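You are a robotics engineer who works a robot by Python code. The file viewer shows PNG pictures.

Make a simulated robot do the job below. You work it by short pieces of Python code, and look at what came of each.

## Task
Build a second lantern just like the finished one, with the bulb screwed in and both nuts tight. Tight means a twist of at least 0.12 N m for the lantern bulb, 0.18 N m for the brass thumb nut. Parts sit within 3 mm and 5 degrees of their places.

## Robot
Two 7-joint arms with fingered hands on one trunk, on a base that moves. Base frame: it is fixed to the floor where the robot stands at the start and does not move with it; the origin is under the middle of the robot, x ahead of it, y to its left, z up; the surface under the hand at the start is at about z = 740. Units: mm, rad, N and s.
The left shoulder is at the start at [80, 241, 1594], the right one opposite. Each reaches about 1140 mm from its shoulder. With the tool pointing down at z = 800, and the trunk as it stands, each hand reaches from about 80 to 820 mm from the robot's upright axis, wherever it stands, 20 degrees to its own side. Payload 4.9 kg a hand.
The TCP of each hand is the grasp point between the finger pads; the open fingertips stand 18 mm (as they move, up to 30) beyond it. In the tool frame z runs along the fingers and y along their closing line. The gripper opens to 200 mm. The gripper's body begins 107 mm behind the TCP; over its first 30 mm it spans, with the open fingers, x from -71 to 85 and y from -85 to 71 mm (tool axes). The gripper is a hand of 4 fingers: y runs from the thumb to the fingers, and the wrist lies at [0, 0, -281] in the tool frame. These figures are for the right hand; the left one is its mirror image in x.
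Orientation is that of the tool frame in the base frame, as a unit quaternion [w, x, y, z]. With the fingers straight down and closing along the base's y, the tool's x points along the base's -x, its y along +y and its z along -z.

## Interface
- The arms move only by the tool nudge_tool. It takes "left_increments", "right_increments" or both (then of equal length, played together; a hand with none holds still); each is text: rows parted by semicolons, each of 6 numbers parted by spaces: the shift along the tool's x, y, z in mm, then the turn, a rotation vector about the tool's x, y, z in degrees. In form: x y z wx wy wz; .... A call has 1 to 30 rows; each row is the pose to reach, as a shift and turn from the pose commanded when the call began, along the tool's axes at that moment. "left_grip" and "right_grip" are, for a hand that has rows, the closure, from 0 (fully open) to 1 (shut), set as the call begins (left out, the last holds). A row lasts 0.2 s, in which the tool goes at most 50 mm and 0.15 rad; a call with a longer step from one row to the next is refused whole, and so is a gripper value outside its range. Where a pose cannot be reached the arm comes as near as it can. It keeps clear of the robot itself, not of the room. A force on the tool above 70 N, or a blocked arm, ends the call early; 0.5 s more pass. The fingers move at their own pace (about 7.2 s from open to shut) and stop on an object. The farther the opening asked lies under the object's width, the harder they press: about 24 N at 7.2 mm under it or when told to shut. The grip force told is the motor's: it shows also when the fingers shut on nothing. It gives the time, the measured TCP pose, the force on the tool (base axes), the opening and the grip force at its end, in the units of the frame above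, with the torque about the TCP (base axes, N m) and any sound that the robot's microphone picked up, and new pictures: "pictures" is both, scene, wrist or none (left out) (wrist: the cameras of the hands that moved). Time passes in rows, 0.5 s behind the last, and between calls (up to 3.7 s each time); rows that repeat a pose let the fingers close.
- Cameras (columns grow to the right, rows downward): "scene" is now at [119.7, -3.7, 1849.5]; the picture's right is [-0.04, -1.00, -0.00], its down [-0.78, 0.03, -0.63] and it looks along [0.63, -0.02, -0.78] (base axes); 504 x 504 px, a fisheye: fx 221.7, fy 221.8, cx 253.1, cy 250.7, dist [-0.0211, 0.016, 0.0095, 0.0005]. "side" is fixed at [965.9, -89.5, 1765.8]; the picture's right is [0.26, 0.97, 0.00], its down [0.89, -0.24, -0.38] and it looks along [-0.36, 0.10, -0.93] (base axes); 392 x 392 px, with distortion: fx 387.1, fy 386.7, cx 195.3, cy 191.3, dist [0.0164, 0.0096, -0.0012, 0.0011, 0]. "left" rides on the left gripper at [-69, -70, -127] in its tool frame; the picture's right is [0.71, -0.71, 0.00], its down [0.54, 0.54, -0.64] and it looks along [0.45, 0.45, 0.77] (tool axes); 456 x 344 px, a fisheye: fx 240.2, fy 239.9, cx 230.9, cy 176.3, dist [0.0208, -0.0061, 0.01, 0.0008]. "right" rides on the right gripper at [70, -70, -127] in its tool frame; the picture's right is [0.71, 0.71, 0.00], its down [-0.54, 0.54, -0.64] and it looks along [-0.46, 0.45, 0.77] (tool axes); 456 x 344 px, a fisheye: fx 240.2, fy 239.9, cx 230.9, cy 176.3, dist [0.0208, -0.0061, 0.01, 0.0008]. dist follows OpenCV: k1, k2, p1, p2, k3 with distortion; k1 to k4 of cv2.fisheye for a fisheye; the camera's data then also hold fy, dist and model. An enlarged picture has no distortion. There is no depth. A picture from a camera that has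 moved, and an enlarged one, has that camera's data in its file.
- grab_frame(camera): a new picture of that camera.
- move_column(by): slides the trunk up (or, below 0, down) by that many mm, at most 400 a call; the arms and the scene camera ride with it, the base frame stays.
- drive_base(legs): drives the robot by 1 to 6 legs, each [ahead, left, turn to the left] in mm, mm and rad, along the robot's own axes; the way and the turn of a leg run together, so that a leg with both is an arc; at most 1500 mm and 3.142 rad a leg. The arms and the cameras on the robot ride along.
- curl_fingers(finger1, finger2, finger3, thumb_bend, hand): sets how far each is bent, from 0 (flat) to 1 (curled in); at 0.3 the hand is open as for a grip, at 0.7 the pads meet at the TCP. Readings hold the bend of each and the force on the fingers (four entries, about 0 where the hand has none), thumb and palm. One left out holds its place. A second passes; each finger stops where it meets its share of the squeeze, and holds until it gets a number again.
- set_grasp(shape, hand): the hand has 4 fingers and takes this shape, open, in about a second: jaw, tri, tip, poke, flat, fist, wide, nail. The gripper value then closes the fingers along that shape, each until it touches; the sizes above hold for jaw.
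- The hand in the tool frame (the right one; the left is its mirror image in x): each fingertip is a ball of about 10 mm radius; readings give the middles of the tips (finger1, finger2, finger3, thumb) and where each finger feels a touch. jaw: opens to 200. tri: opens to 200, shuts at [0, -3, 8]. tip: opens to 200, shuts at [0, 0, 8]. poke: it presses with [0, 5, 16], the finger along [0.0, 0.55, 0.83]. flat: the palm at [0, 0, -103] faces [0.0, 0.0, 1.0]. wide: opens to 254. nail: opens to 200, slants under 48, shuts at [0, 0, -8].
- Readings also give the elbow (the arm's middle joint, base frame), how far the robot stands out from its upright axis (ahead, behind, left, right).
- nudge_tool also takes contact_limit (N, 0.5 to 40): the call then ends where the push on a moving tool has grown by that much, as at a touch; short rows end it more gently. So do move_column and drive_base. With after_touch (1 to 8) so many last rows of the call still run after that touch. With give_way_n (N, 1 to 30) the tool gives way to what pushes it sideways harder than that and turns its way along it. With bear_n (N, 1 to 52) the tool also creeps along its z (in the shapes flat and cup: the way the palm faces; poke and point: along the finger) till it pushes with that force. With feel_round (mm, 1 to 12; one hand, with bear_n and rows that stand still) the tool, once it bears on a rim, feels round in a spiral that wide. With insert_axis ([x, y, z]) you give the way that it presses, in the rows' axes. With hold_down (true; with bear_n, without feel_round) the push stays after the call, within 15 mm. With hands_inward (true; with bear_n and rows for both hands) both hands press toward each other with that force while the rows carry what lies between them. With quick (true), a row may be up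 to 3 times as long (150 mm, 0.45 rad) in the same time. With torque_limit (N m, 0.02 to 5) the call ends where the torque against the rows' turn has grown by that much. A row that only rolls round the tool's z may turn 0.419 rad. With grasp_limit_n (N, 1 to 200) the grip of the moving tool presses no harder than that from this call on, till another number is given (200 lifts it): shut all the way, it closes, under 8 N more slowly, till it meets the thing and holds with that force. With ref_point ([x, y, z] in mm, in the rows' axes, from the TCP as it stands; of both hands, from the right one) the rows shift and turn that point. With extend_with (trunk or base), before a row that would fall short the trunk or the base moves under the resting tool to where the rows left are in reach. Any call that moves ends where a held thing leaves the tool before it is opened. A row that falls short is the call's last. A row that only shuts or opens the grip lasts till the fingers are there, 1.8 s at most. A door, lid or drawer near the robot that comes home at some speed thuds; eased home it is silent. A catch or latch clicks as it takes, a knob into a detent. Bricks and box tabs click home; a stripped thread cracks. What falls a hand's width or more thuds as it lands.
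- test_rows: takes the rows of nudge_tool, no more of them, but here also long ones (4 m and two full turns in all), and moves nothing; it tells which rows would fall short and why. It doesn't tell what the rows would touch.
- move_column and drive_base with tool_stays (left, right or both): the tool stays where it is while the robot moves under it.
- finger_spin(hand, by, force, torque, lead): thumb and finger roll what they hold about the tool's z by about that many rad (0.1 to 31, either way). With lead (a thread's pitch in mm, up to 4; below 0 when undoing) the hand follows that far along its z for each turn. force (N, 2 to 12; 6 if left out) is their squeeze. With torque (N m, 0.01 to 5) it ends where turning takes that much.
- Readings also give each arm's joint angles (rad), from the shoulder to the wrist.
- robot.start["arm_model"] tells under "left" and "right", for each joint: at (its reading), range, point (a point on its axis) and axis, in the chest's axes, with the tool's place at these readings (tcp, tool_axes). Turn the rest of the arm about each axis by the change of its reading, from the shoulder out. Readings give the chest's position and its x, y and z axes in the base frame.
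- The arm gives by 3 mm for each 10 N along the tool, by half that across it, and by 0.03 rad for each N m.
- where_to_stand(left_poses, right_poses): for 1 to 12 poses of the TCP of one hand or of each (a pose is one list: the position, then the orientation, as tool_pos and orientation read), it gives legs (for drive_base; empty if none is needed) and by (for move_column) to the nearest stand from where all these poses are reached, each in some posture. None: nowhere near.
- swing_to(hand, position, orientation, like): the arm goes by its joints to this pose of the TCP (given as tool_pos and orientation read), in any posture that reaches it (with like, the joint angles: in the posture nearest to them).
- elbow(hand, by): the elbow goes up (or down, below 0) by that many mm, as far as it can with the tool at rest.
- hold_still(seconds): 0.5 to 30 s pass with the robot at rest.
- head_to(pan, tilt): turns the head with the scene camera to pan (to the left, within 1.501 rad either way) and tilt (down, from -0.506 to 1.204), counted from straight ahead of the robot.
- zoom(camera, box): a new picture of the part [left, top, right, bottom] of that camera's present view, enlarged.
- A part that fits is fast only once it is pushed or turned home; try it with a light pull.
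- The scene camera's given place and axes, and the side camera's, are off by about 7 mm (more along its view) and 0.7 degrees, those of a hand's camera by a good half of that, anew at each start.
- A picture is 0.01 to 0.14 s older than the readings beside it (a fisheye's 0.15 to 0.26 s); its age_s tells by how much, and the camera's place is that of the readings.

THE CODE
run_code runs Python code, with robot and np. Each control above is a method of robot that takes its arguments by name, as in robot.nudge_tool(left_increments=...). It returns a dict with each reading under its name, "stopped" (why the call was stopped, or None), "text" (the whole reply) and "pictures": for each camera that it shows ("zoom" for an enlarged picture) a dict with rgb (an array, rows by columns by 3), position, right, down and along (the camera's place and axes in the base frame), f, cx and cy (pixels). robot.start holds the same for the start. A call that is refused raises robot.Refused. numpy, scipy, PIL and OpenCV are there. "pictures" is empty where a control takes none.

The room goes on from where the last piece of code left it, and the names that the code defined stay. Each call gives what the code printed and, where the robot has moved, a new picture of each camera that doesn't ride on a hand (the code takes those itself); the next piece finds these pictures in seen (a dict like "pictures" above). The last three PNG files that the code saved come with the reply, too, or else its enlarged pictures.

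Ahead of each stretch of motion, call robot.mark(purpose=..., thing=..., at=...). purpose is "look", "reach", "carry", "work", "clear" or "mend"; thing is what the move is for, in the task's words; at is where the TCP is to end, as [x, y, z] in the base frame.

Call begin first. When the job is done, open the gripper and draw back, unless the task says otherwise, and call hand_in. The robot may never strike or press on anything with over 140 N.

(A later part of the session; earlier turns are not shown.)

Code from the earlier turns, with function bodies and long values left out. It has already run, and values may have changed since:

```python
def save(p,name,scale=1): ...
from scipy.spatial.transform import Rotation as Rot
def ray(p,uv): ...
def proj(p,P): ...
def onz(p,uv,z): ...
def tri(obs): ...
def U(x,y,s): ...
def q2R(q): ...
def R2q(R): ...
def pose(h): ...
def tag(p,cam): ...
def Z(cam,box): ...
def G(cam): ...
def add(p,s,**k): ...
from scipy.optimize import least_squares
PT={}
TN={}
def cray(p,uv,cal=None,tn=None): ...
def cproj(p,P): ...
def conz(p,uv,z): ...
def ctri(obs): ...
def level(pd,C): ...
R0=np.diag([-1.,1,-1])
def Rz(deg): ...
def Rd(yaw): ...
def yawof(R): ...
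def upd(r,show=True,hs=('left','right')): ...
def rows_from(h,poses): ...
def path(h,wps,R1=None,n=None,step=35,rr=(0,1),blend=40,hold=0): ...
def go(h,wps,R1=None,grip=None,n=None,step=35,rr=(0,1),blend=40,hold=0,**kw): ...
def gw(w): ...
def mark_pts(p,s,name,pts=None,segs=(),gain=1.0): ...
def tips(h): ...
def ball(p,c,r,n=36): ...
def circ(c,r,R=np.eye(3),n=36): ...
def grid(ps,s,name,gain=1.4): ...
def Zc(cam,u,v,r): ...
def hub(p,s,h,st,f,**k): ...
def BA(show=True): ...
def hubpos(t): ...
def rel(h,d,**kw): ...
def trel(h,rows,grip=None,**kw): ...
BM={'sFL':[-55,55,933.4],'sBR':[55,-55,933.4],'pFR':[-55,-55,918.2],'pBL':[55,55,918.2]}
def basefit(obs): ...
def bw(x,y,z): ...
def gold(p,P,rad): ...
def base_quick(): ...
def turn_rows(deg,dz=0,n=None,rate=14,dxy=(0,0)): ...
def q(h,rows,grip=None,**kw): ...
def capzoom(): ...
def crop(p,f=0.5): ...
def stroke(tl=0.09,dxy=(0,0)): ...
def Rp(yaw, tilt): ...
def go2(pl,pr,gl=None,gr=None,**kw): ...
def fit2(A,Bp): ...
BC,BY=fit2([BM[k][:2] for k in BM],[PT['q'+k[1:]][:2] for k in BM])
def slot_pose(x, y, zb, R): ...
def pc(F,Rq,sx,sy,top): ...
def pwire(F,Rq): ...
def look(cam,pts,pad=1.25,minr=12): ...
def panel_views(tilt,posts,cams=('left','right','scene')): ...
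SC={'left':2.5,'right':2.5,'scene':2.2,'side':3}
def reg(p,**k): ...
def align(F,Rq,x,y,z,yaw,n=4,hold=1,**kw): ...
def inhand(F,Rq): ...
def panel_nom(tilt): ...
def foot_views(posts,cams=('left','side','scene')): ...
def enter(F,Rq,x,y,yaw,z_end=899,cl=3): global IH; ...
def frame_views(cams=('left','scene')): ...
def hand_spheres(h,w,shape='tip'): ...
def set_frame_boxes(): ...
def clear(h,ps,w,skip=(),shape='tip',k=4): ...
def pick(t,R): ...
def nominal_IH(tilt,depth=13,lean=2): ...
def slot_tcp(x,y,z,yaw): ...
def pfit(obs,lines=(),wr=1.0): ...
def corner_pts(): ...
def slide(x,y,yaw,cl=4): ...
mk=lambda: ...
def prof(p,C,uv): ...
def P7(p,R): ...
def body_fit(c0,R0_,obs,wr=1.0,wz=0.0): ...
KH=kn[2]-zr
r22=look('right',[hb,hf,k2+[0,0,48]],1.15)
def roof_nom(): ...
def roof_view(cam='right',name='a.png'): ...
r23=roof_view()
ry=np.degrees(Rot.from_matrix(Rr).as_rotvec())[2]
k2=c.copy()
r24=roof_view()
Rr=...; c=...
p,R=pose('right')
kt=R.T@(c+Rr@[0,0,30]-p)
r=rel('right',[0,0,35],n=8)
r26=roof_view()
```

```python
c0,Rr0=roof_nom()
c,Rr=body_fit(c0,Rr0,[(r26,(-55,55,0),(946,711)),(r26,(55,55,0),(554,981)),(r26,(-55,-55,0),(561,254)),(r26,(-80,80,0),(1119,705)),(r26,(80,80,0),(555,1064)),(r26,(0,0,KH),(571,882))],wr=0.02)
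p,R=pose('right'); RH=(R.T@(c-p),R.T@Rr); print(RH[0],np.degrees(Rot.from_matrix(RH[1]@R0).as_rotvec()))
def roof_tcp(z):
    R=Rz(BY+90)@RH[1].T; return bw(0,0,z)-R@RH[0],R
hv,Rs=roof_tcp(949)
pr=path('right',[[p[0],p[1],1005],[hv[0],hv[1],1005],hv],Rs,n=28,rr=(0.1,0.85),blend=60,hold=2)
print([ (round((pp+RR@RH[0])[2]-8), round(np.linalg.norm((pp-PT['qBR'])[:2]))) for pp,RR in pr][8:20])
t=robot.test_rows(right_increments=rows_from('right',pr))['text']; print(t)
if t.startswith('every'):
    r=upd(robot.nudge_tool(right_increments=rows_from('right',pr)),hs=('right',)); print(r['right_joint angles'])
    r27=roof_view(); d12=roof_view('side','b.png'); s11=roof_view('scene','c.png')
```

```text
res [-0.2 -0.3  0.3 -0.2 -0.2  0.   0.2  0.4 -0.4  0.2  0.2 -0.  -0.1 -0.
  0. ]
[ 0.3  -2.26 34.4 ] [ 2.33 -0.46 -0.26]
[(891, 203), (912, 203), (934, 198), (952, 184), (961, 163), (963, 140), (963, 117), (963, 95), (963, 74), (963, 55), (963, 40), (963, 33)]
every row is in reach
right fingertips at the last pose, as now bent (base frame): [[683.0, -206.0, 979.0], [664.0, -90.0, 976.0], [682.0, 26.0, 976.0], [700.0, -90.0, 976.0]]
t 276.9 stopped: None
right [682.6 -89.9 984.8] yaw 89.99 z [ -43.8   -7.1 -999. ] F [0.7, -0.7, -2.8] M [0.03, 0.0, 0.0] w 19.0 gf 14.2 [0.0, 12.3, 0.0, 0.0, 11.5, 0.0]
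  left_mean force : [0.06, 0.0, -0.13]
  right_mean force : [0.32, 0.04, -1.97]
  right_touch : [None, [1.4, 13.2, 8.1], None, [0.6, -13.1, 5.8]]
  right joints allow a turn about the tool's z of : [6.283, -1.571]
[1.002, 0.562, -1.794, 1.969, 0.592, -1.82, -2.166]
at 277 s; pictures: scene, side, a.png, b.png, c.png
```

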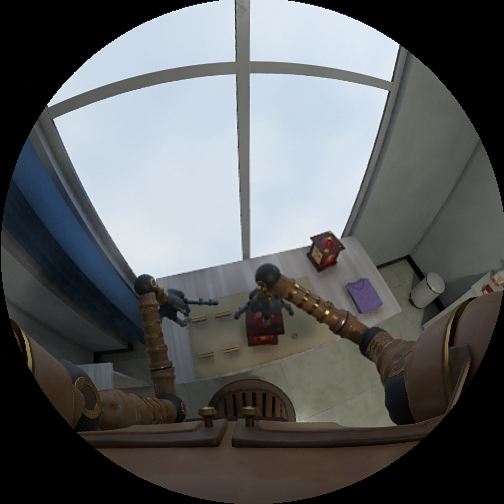

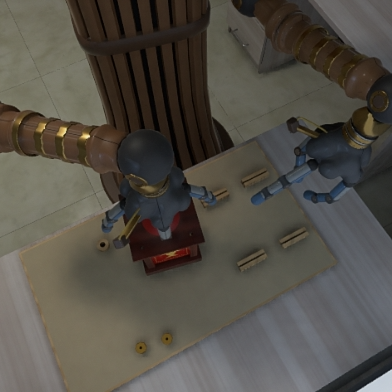

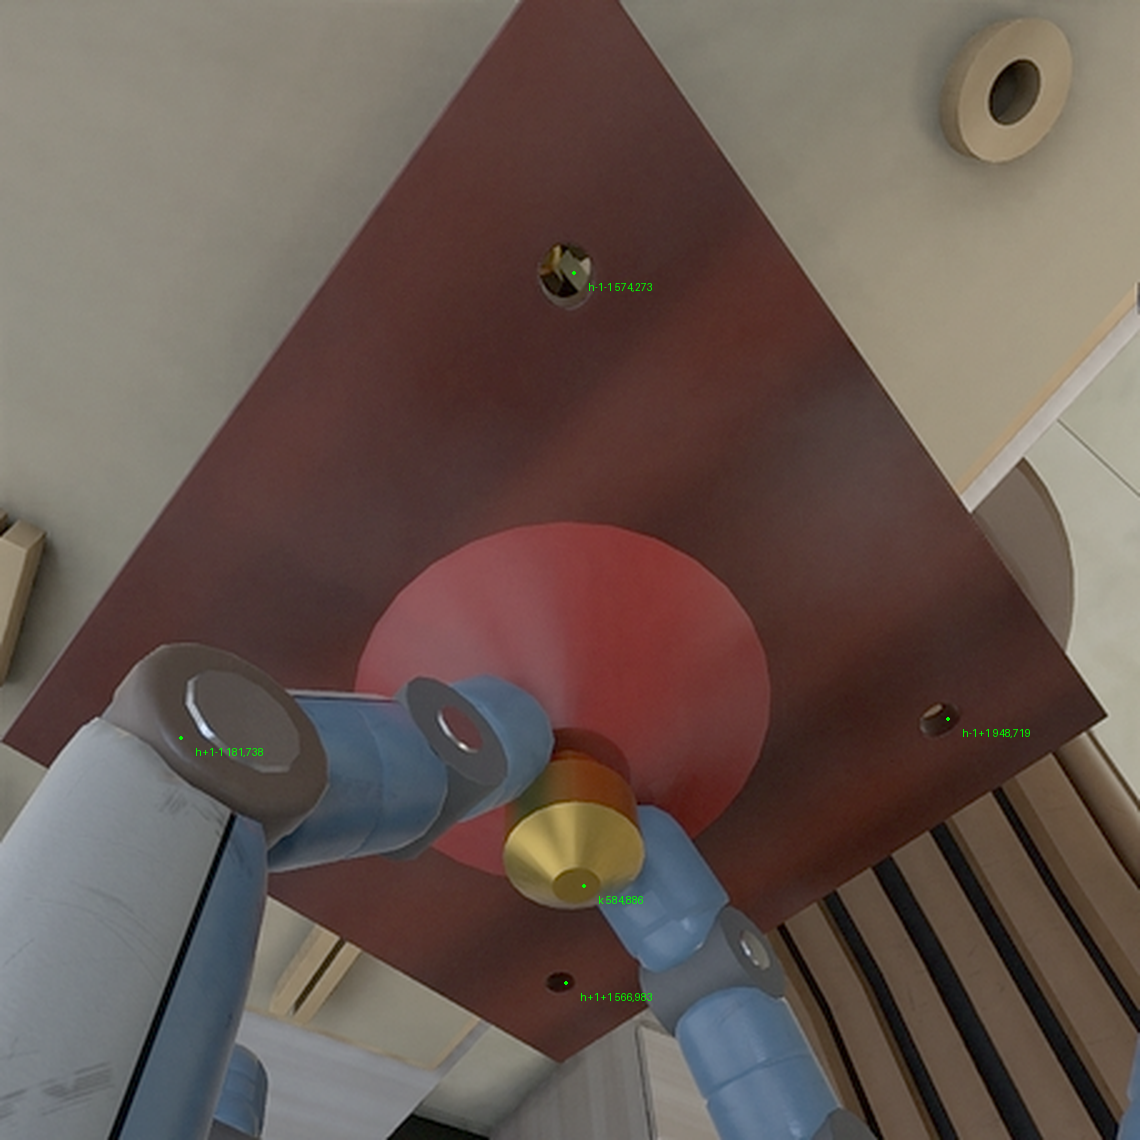

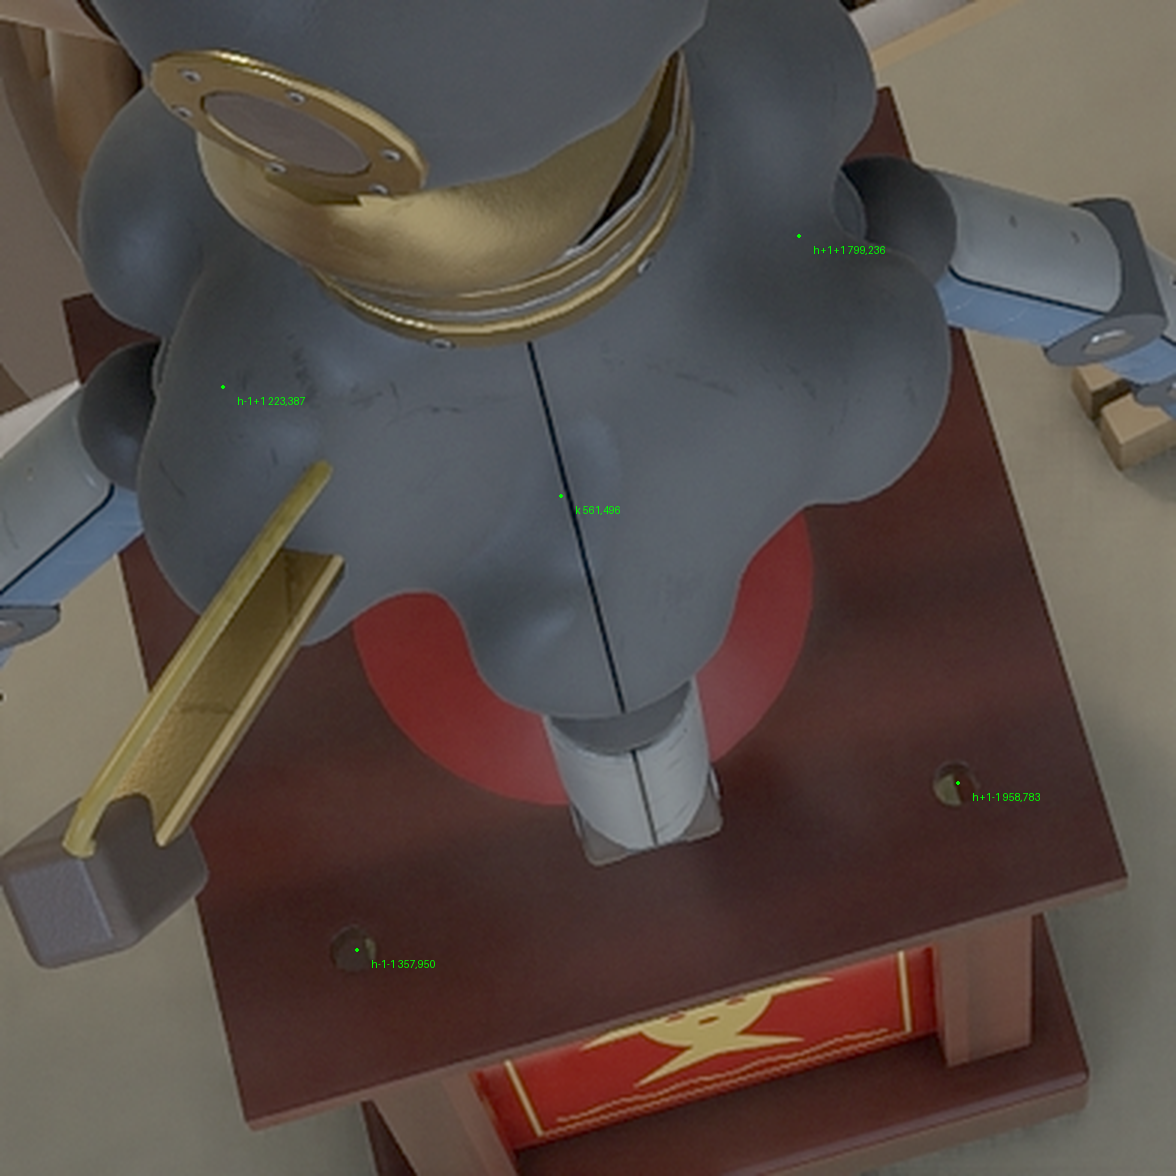

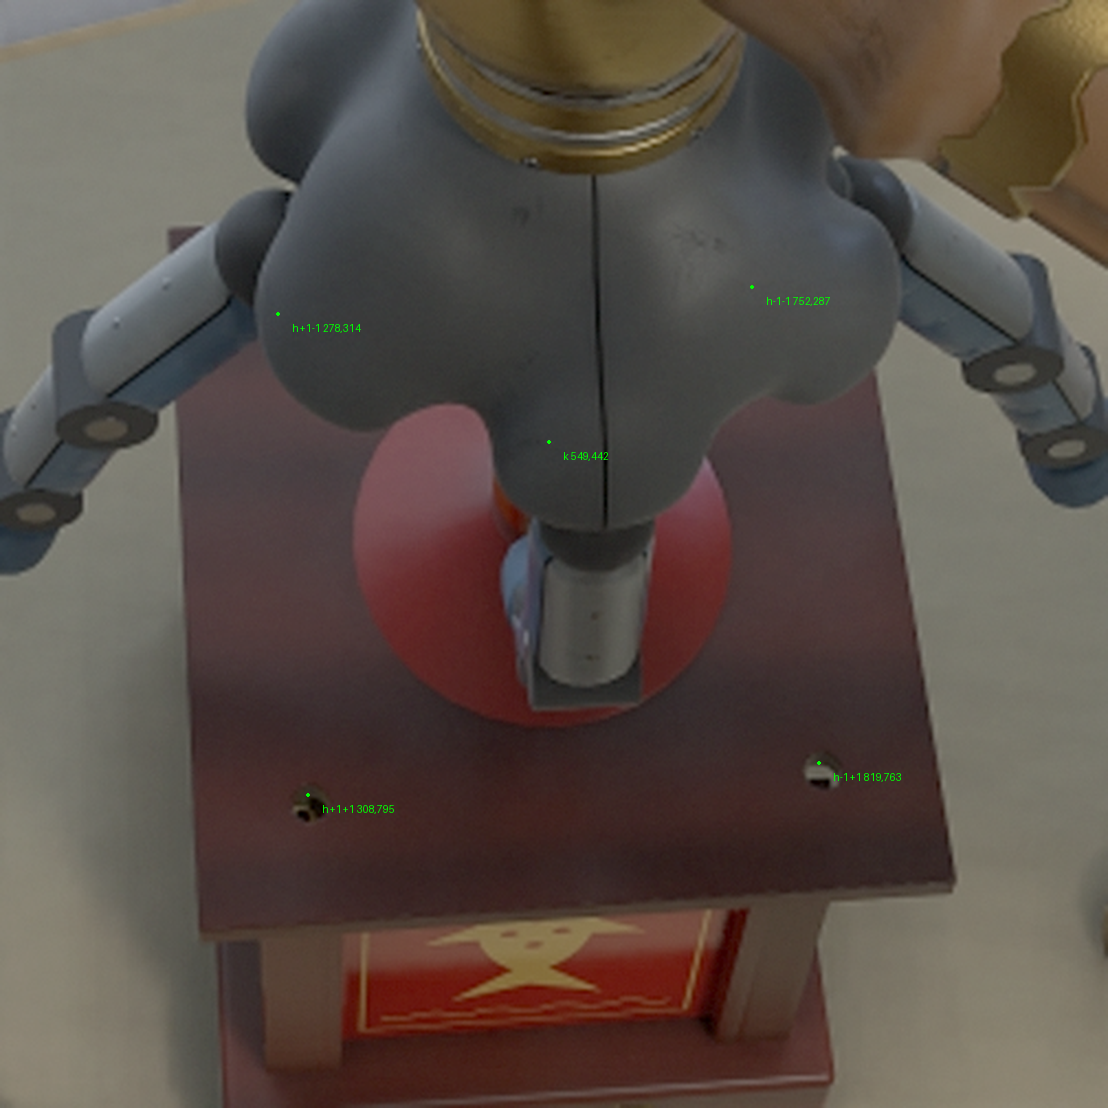

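```python
g=G('right'); u=cproj(g,PT['qBR']); r28=Zc('right',u[0],u[1],25); mark_pts(r28,2.5,'a.png',{'s':PT['qBR'],'c':PT['BR_mp']},gain=1.8)
s12=look('scene',[PT['holder'],PT['nut1'],bw(-75,75,780)],1.15); mark_pts(s12,2.2,'b.png',{'holder':PT['holder'],'n1':PT['nut1'],'n2':PT['nut2'],'FLb':bw(-64,64,779.5),'FRb':bw(-64,-64,779.5)},gain=1.6)
l5=look('left',[bw(x,y,z) for x in(-80,80) for y in(-80,80) for z in(880,960)],1.1); mark_pts(l5,2.5,'c.png',{n:bw(*BM[n]) for n in BM},gain=1.6)
```

```text
at 277 s; pictures: a.png, b.png, c.png
```

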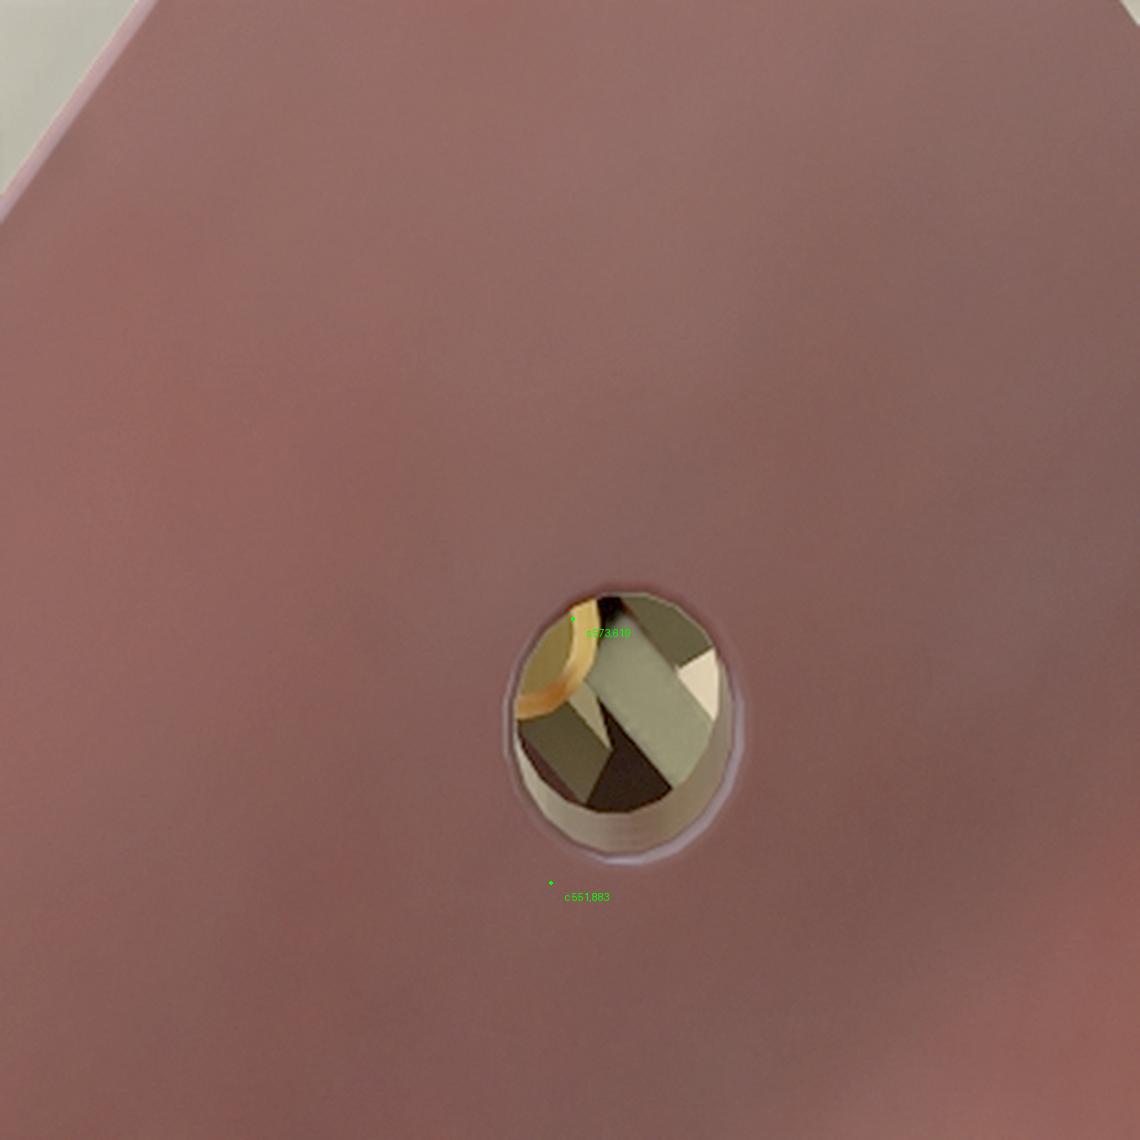

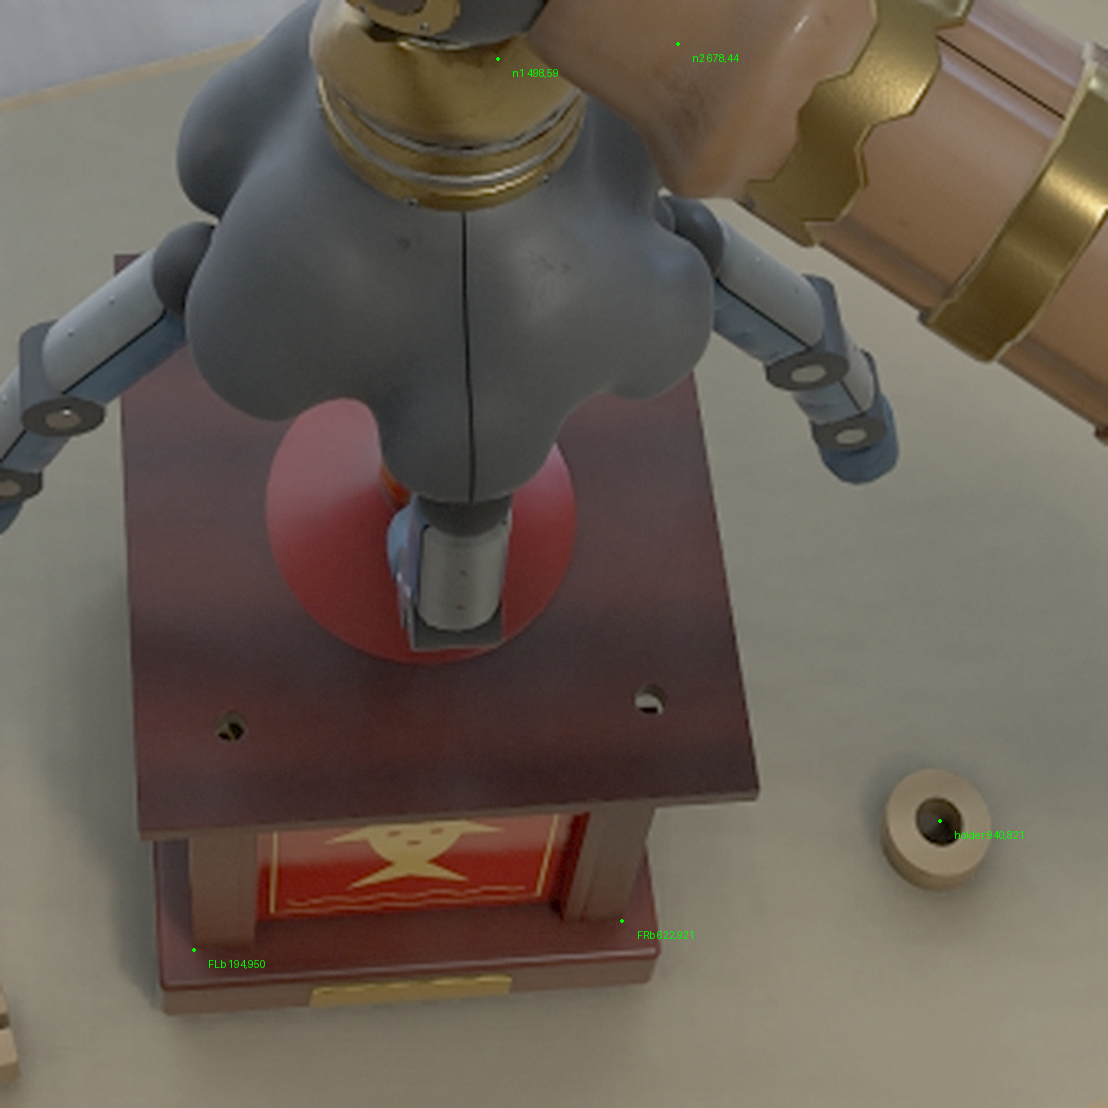

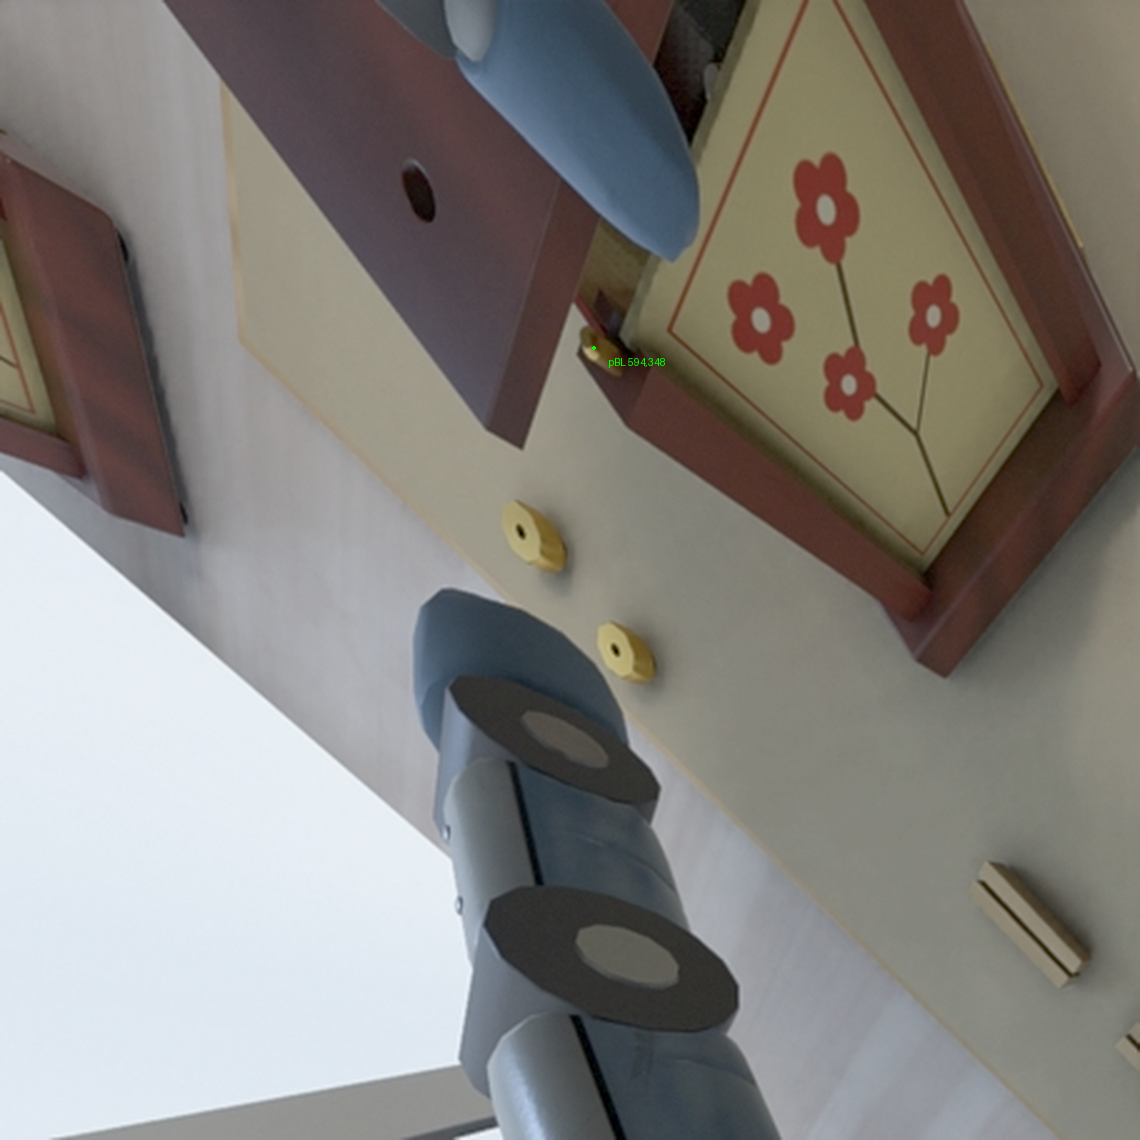

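```python
def regm(obs,sk=(.6,.6,.6,.002,.002,.002)):
    p=obs[0][0]; key=(p['cam'],p['t']); sk=np.array(sk)
    def f(x):
        TN[key]=x*sk
        return np.concatenate([(cproj(p,X)-U(*v,SC[p['cam']]))/0.5 for p,X,v in obs]+[x])
    so_=least_squares(f,np.zeros(6)); f(so_.x); print('reg',p['cam'],so_.x,np.abs(so_.fun[:-6]).max().round(1))
regm([(r28,PT['qBR'],(520,630)),(r27,PT['holder'],(1014,92))])
regm([(s12,PT['holder'],(939,821)),(s12,bw(-64,64,779.5),(194,953)),(s12,bw(-64,-64,779.5),(621,923))])
regm([(l5,PT['qBL'],(590,346)),(l5,PT['nut1'],(615,650)),(l5,PT['nut2'],(521,532))])
c0,Rr0=roof_nom()
c,Rr=body_fit(c0,Rr0,[(r27,(-55,55,0),(939,719)),(r27,(55,55,0),(560,982)),(r27,(-55,-55,0),(567,274)),(r27,(-80,80,0),(1108,716)),(r27,(80,80,0),(561,1062)),(r27,(80,-80,0),(1,739)),(r27,(0,0,KH),(576,885)),
 (d12,(-55,-55,0),(353,949)),(d12,(55,-55,0),(955,784)),(d12,(80,-80,0),(1128,876)),(d12,(-80,-80,0),(245,1118)),(d12,(-80,80,0),(62,301)),(d12,(80,80,0),(889,86)),
 (s11,(55,55,0),(309,804)),(s11,(-55,55,0),(821,771)),(s11,(80,-80,0),(167,229)),(l5,(55,-55,0),(419,191)),(l5,(80,-80,0),(487,428))],wr=0.02)
print(c-bw(0,0,0),np.degrees(Rot.from_matrix(Rr@Rz(-BY-90)).as_rotvec()))
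for a,b_,n in((-55,-55,'qBR'),(55,55,'qFL')): print(n,c+Rr@[a,b_,-8]-PT[n])
```

```text
reg right [ 2.13  1.76  0.25 -0.33  1.11 -0.53] 0.5
reg scene [ 0.09 -0.04  0.08  0.14 -0.28 -0.89] 0.8
reg left [ 0.2  -0.78 -0.15 -0.63  0.69 -0.89] 1.1
res [ 0.5 -0.2  0.3 -0.3  0.5  0.6  0.1 -0.7 -0.5  0.3 -1.5  1.2  1.2  0.2
 -0.4 -0.7 -0.7 -0.6 -0.4  0.  -0.6  1.  -0.7 -0.5  0.1 -0.3  0.  -0.3
 -0.1 -0.2 -0.4 -0.7  1.4  1.6 -0.4  1.5  0.  -0.  -0. ]
[ -2.5   -1.98 949.39] [ 0.11 -0.05 -0.11]
qBR [-2.63 -1.97  9.21]
qFL [-2.2  -1.94  9.14]
at 277 s; pictures: none, as the robot has not moved
```

```python
p,R=pose('right'); RH=(R.T@(c-p),R.T@Rr)
hv,Rs=roof_tcp(944)
r=go('right',[hv],Rs,n=4,hold=2)
g=G('right'); u=cproj(g,PT['qBR']); r28=Zc('right',u[0],u[1],25); mark_pts(r28,2.5,'a.png',{'s':PT['qBR']},gain=1.8)
d12=roof_view('side','b.png')
```

```text
t 278.1 stopped: None
right [684.2 -88.1 978. ] yaw 89.99 z [ -46.7   -7.1 -998.9] F [-0.6, 0.5, -2.2] M [-0.03, 0.0, 0.01] w 19.0 gf 14.2 [0.1, 12.4, 0.1, 0.0, 11.5, 0.0]
  left_mean force : [-0.44, -0.23, 0.27]
  right_mean force : [0.08, 0.01, -1.98]
  right_touch : [None, [0.8, 13.2, 8.3], None, [0.6, -12.8, 6.7]]
  right joints allow a turn about the tool's z of : [6.283, -1.571]
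at 278 s; pictures: scene, side, a.png, b.png
```

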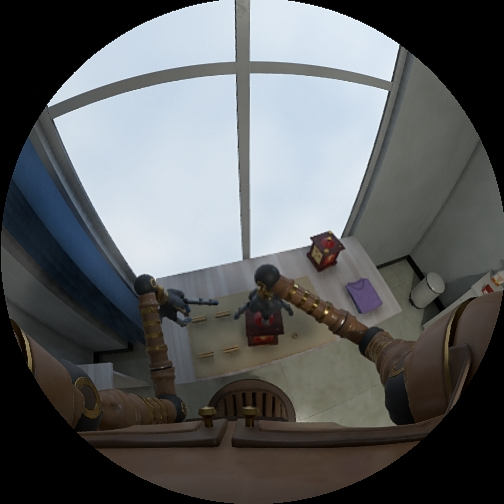

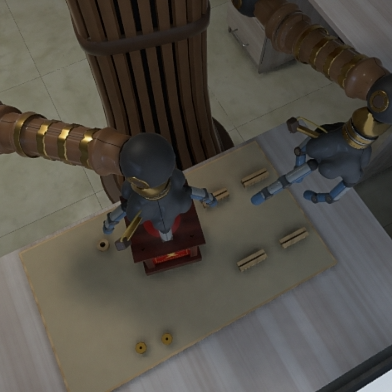

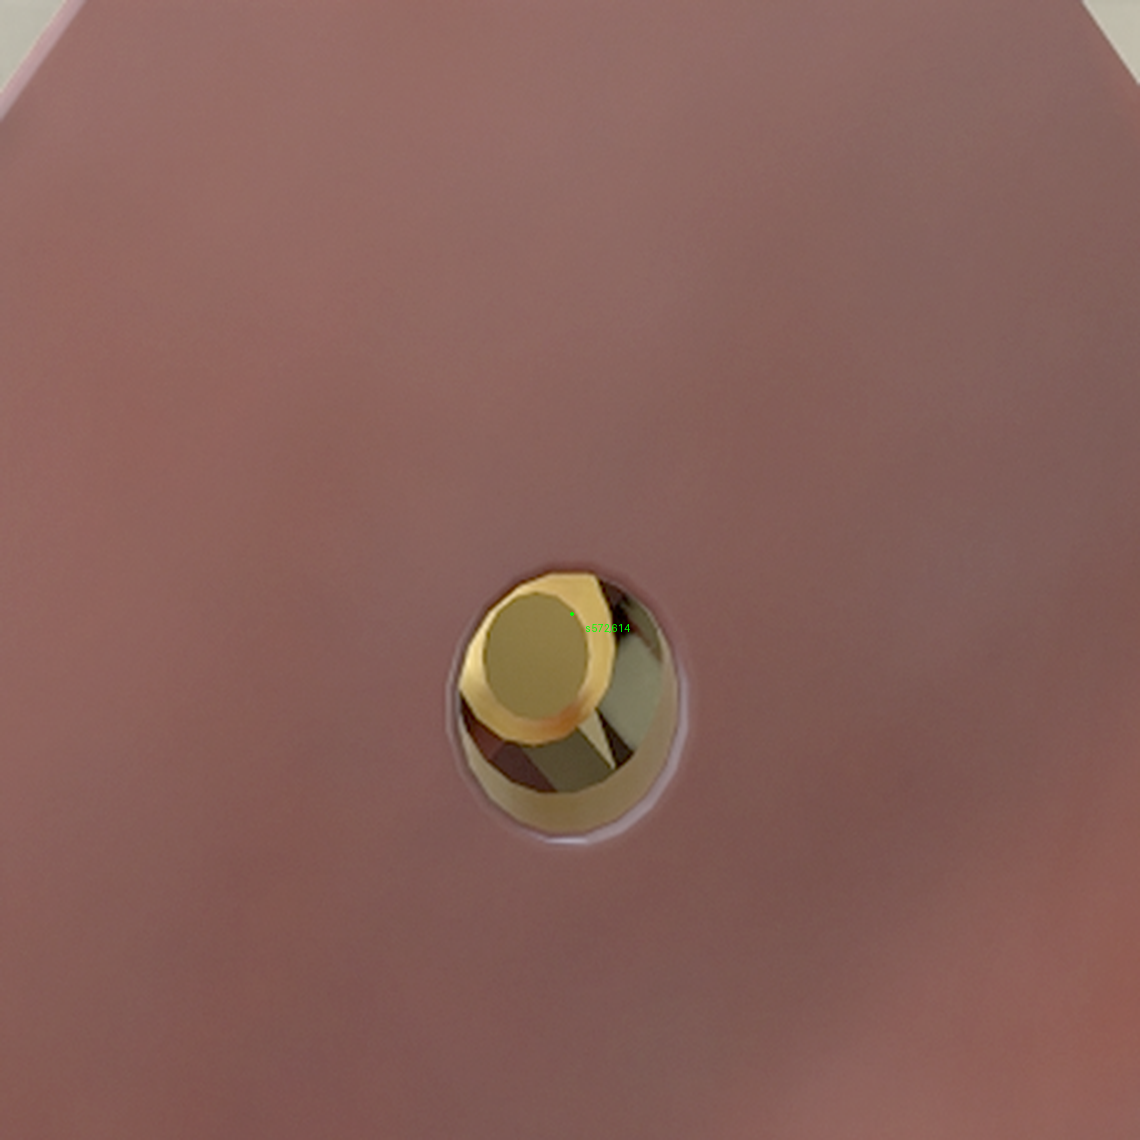

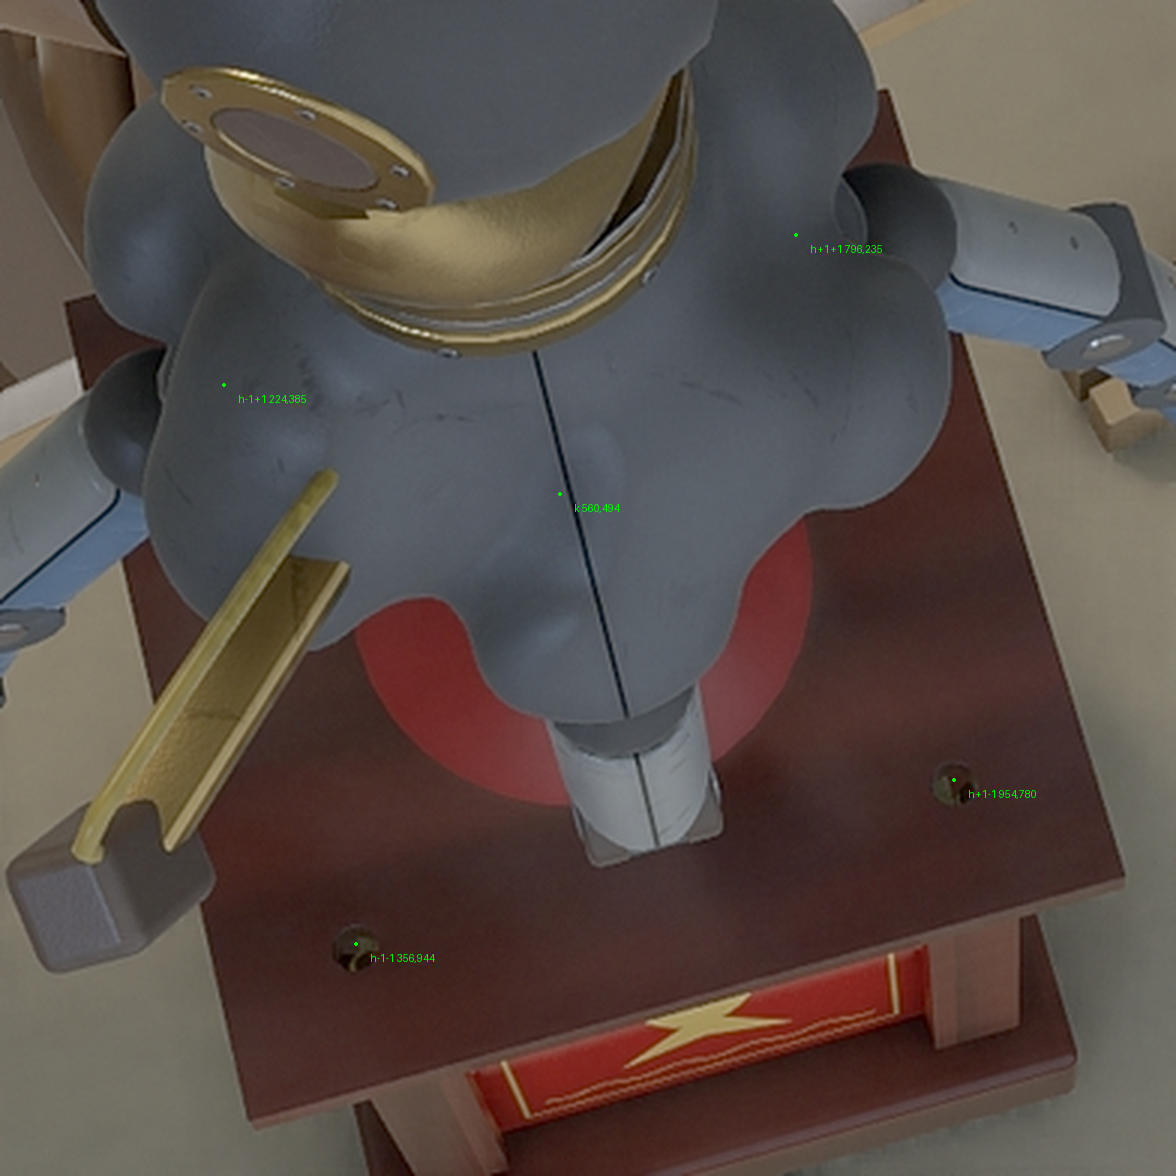

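```python
p,R=pose('right')
ps=[(p+[0.5,0.5,-z],R) for z in [0.5]+list(np.arange(2,30.1,2))]
r=upd(robot.nudge_tool(right_increments=rows_from('right',ps),contact_limit=4.5),hs=('right',)); print(roof_nom()[0])
r27=roof_view(); d12=roof_view('side','b.png')
l5=look('left',[bw(x,y,z) for x in(-80,80) for y in(-80,80) for z in(880,960)],1.1); mark_pts(l5,2.5,'c.png',{n:bw(*BM[n]) for n in BM},gain=1.6)
```

```text
t 281.7 stopped: stopped in row 16 (right hand): the force on the tool changed by as much as was asked; the commanded pose now lies on the row's line, as far along as the tool got
right [686.6 -86.4 954.5] yaw 89.99 z [ -46.7   -7.1 -998.9] F [-1.9, -0.2, -1.4] M [0.01, 0.02, -0.04] w 19.1 gf 14.2 [0.1, 14.6, 0.1, 0.1, 12.8, 0.1]
  right_touch : [None, [0.6, 13.9, 8.5], None, [1.4, -13.4, 8.5]]
  right joints allow a turn about the tool's z of : [5.76, -1.571]
  stopped in row 16 (right hand) : the force on the tool changed by as much as was asked; the commanded pose now lies on the row's line, as far along as the tool got
[686.45 -87.64 919.09]
at 282 s; pictures: scene, side, a.png, b.png, c.png
```

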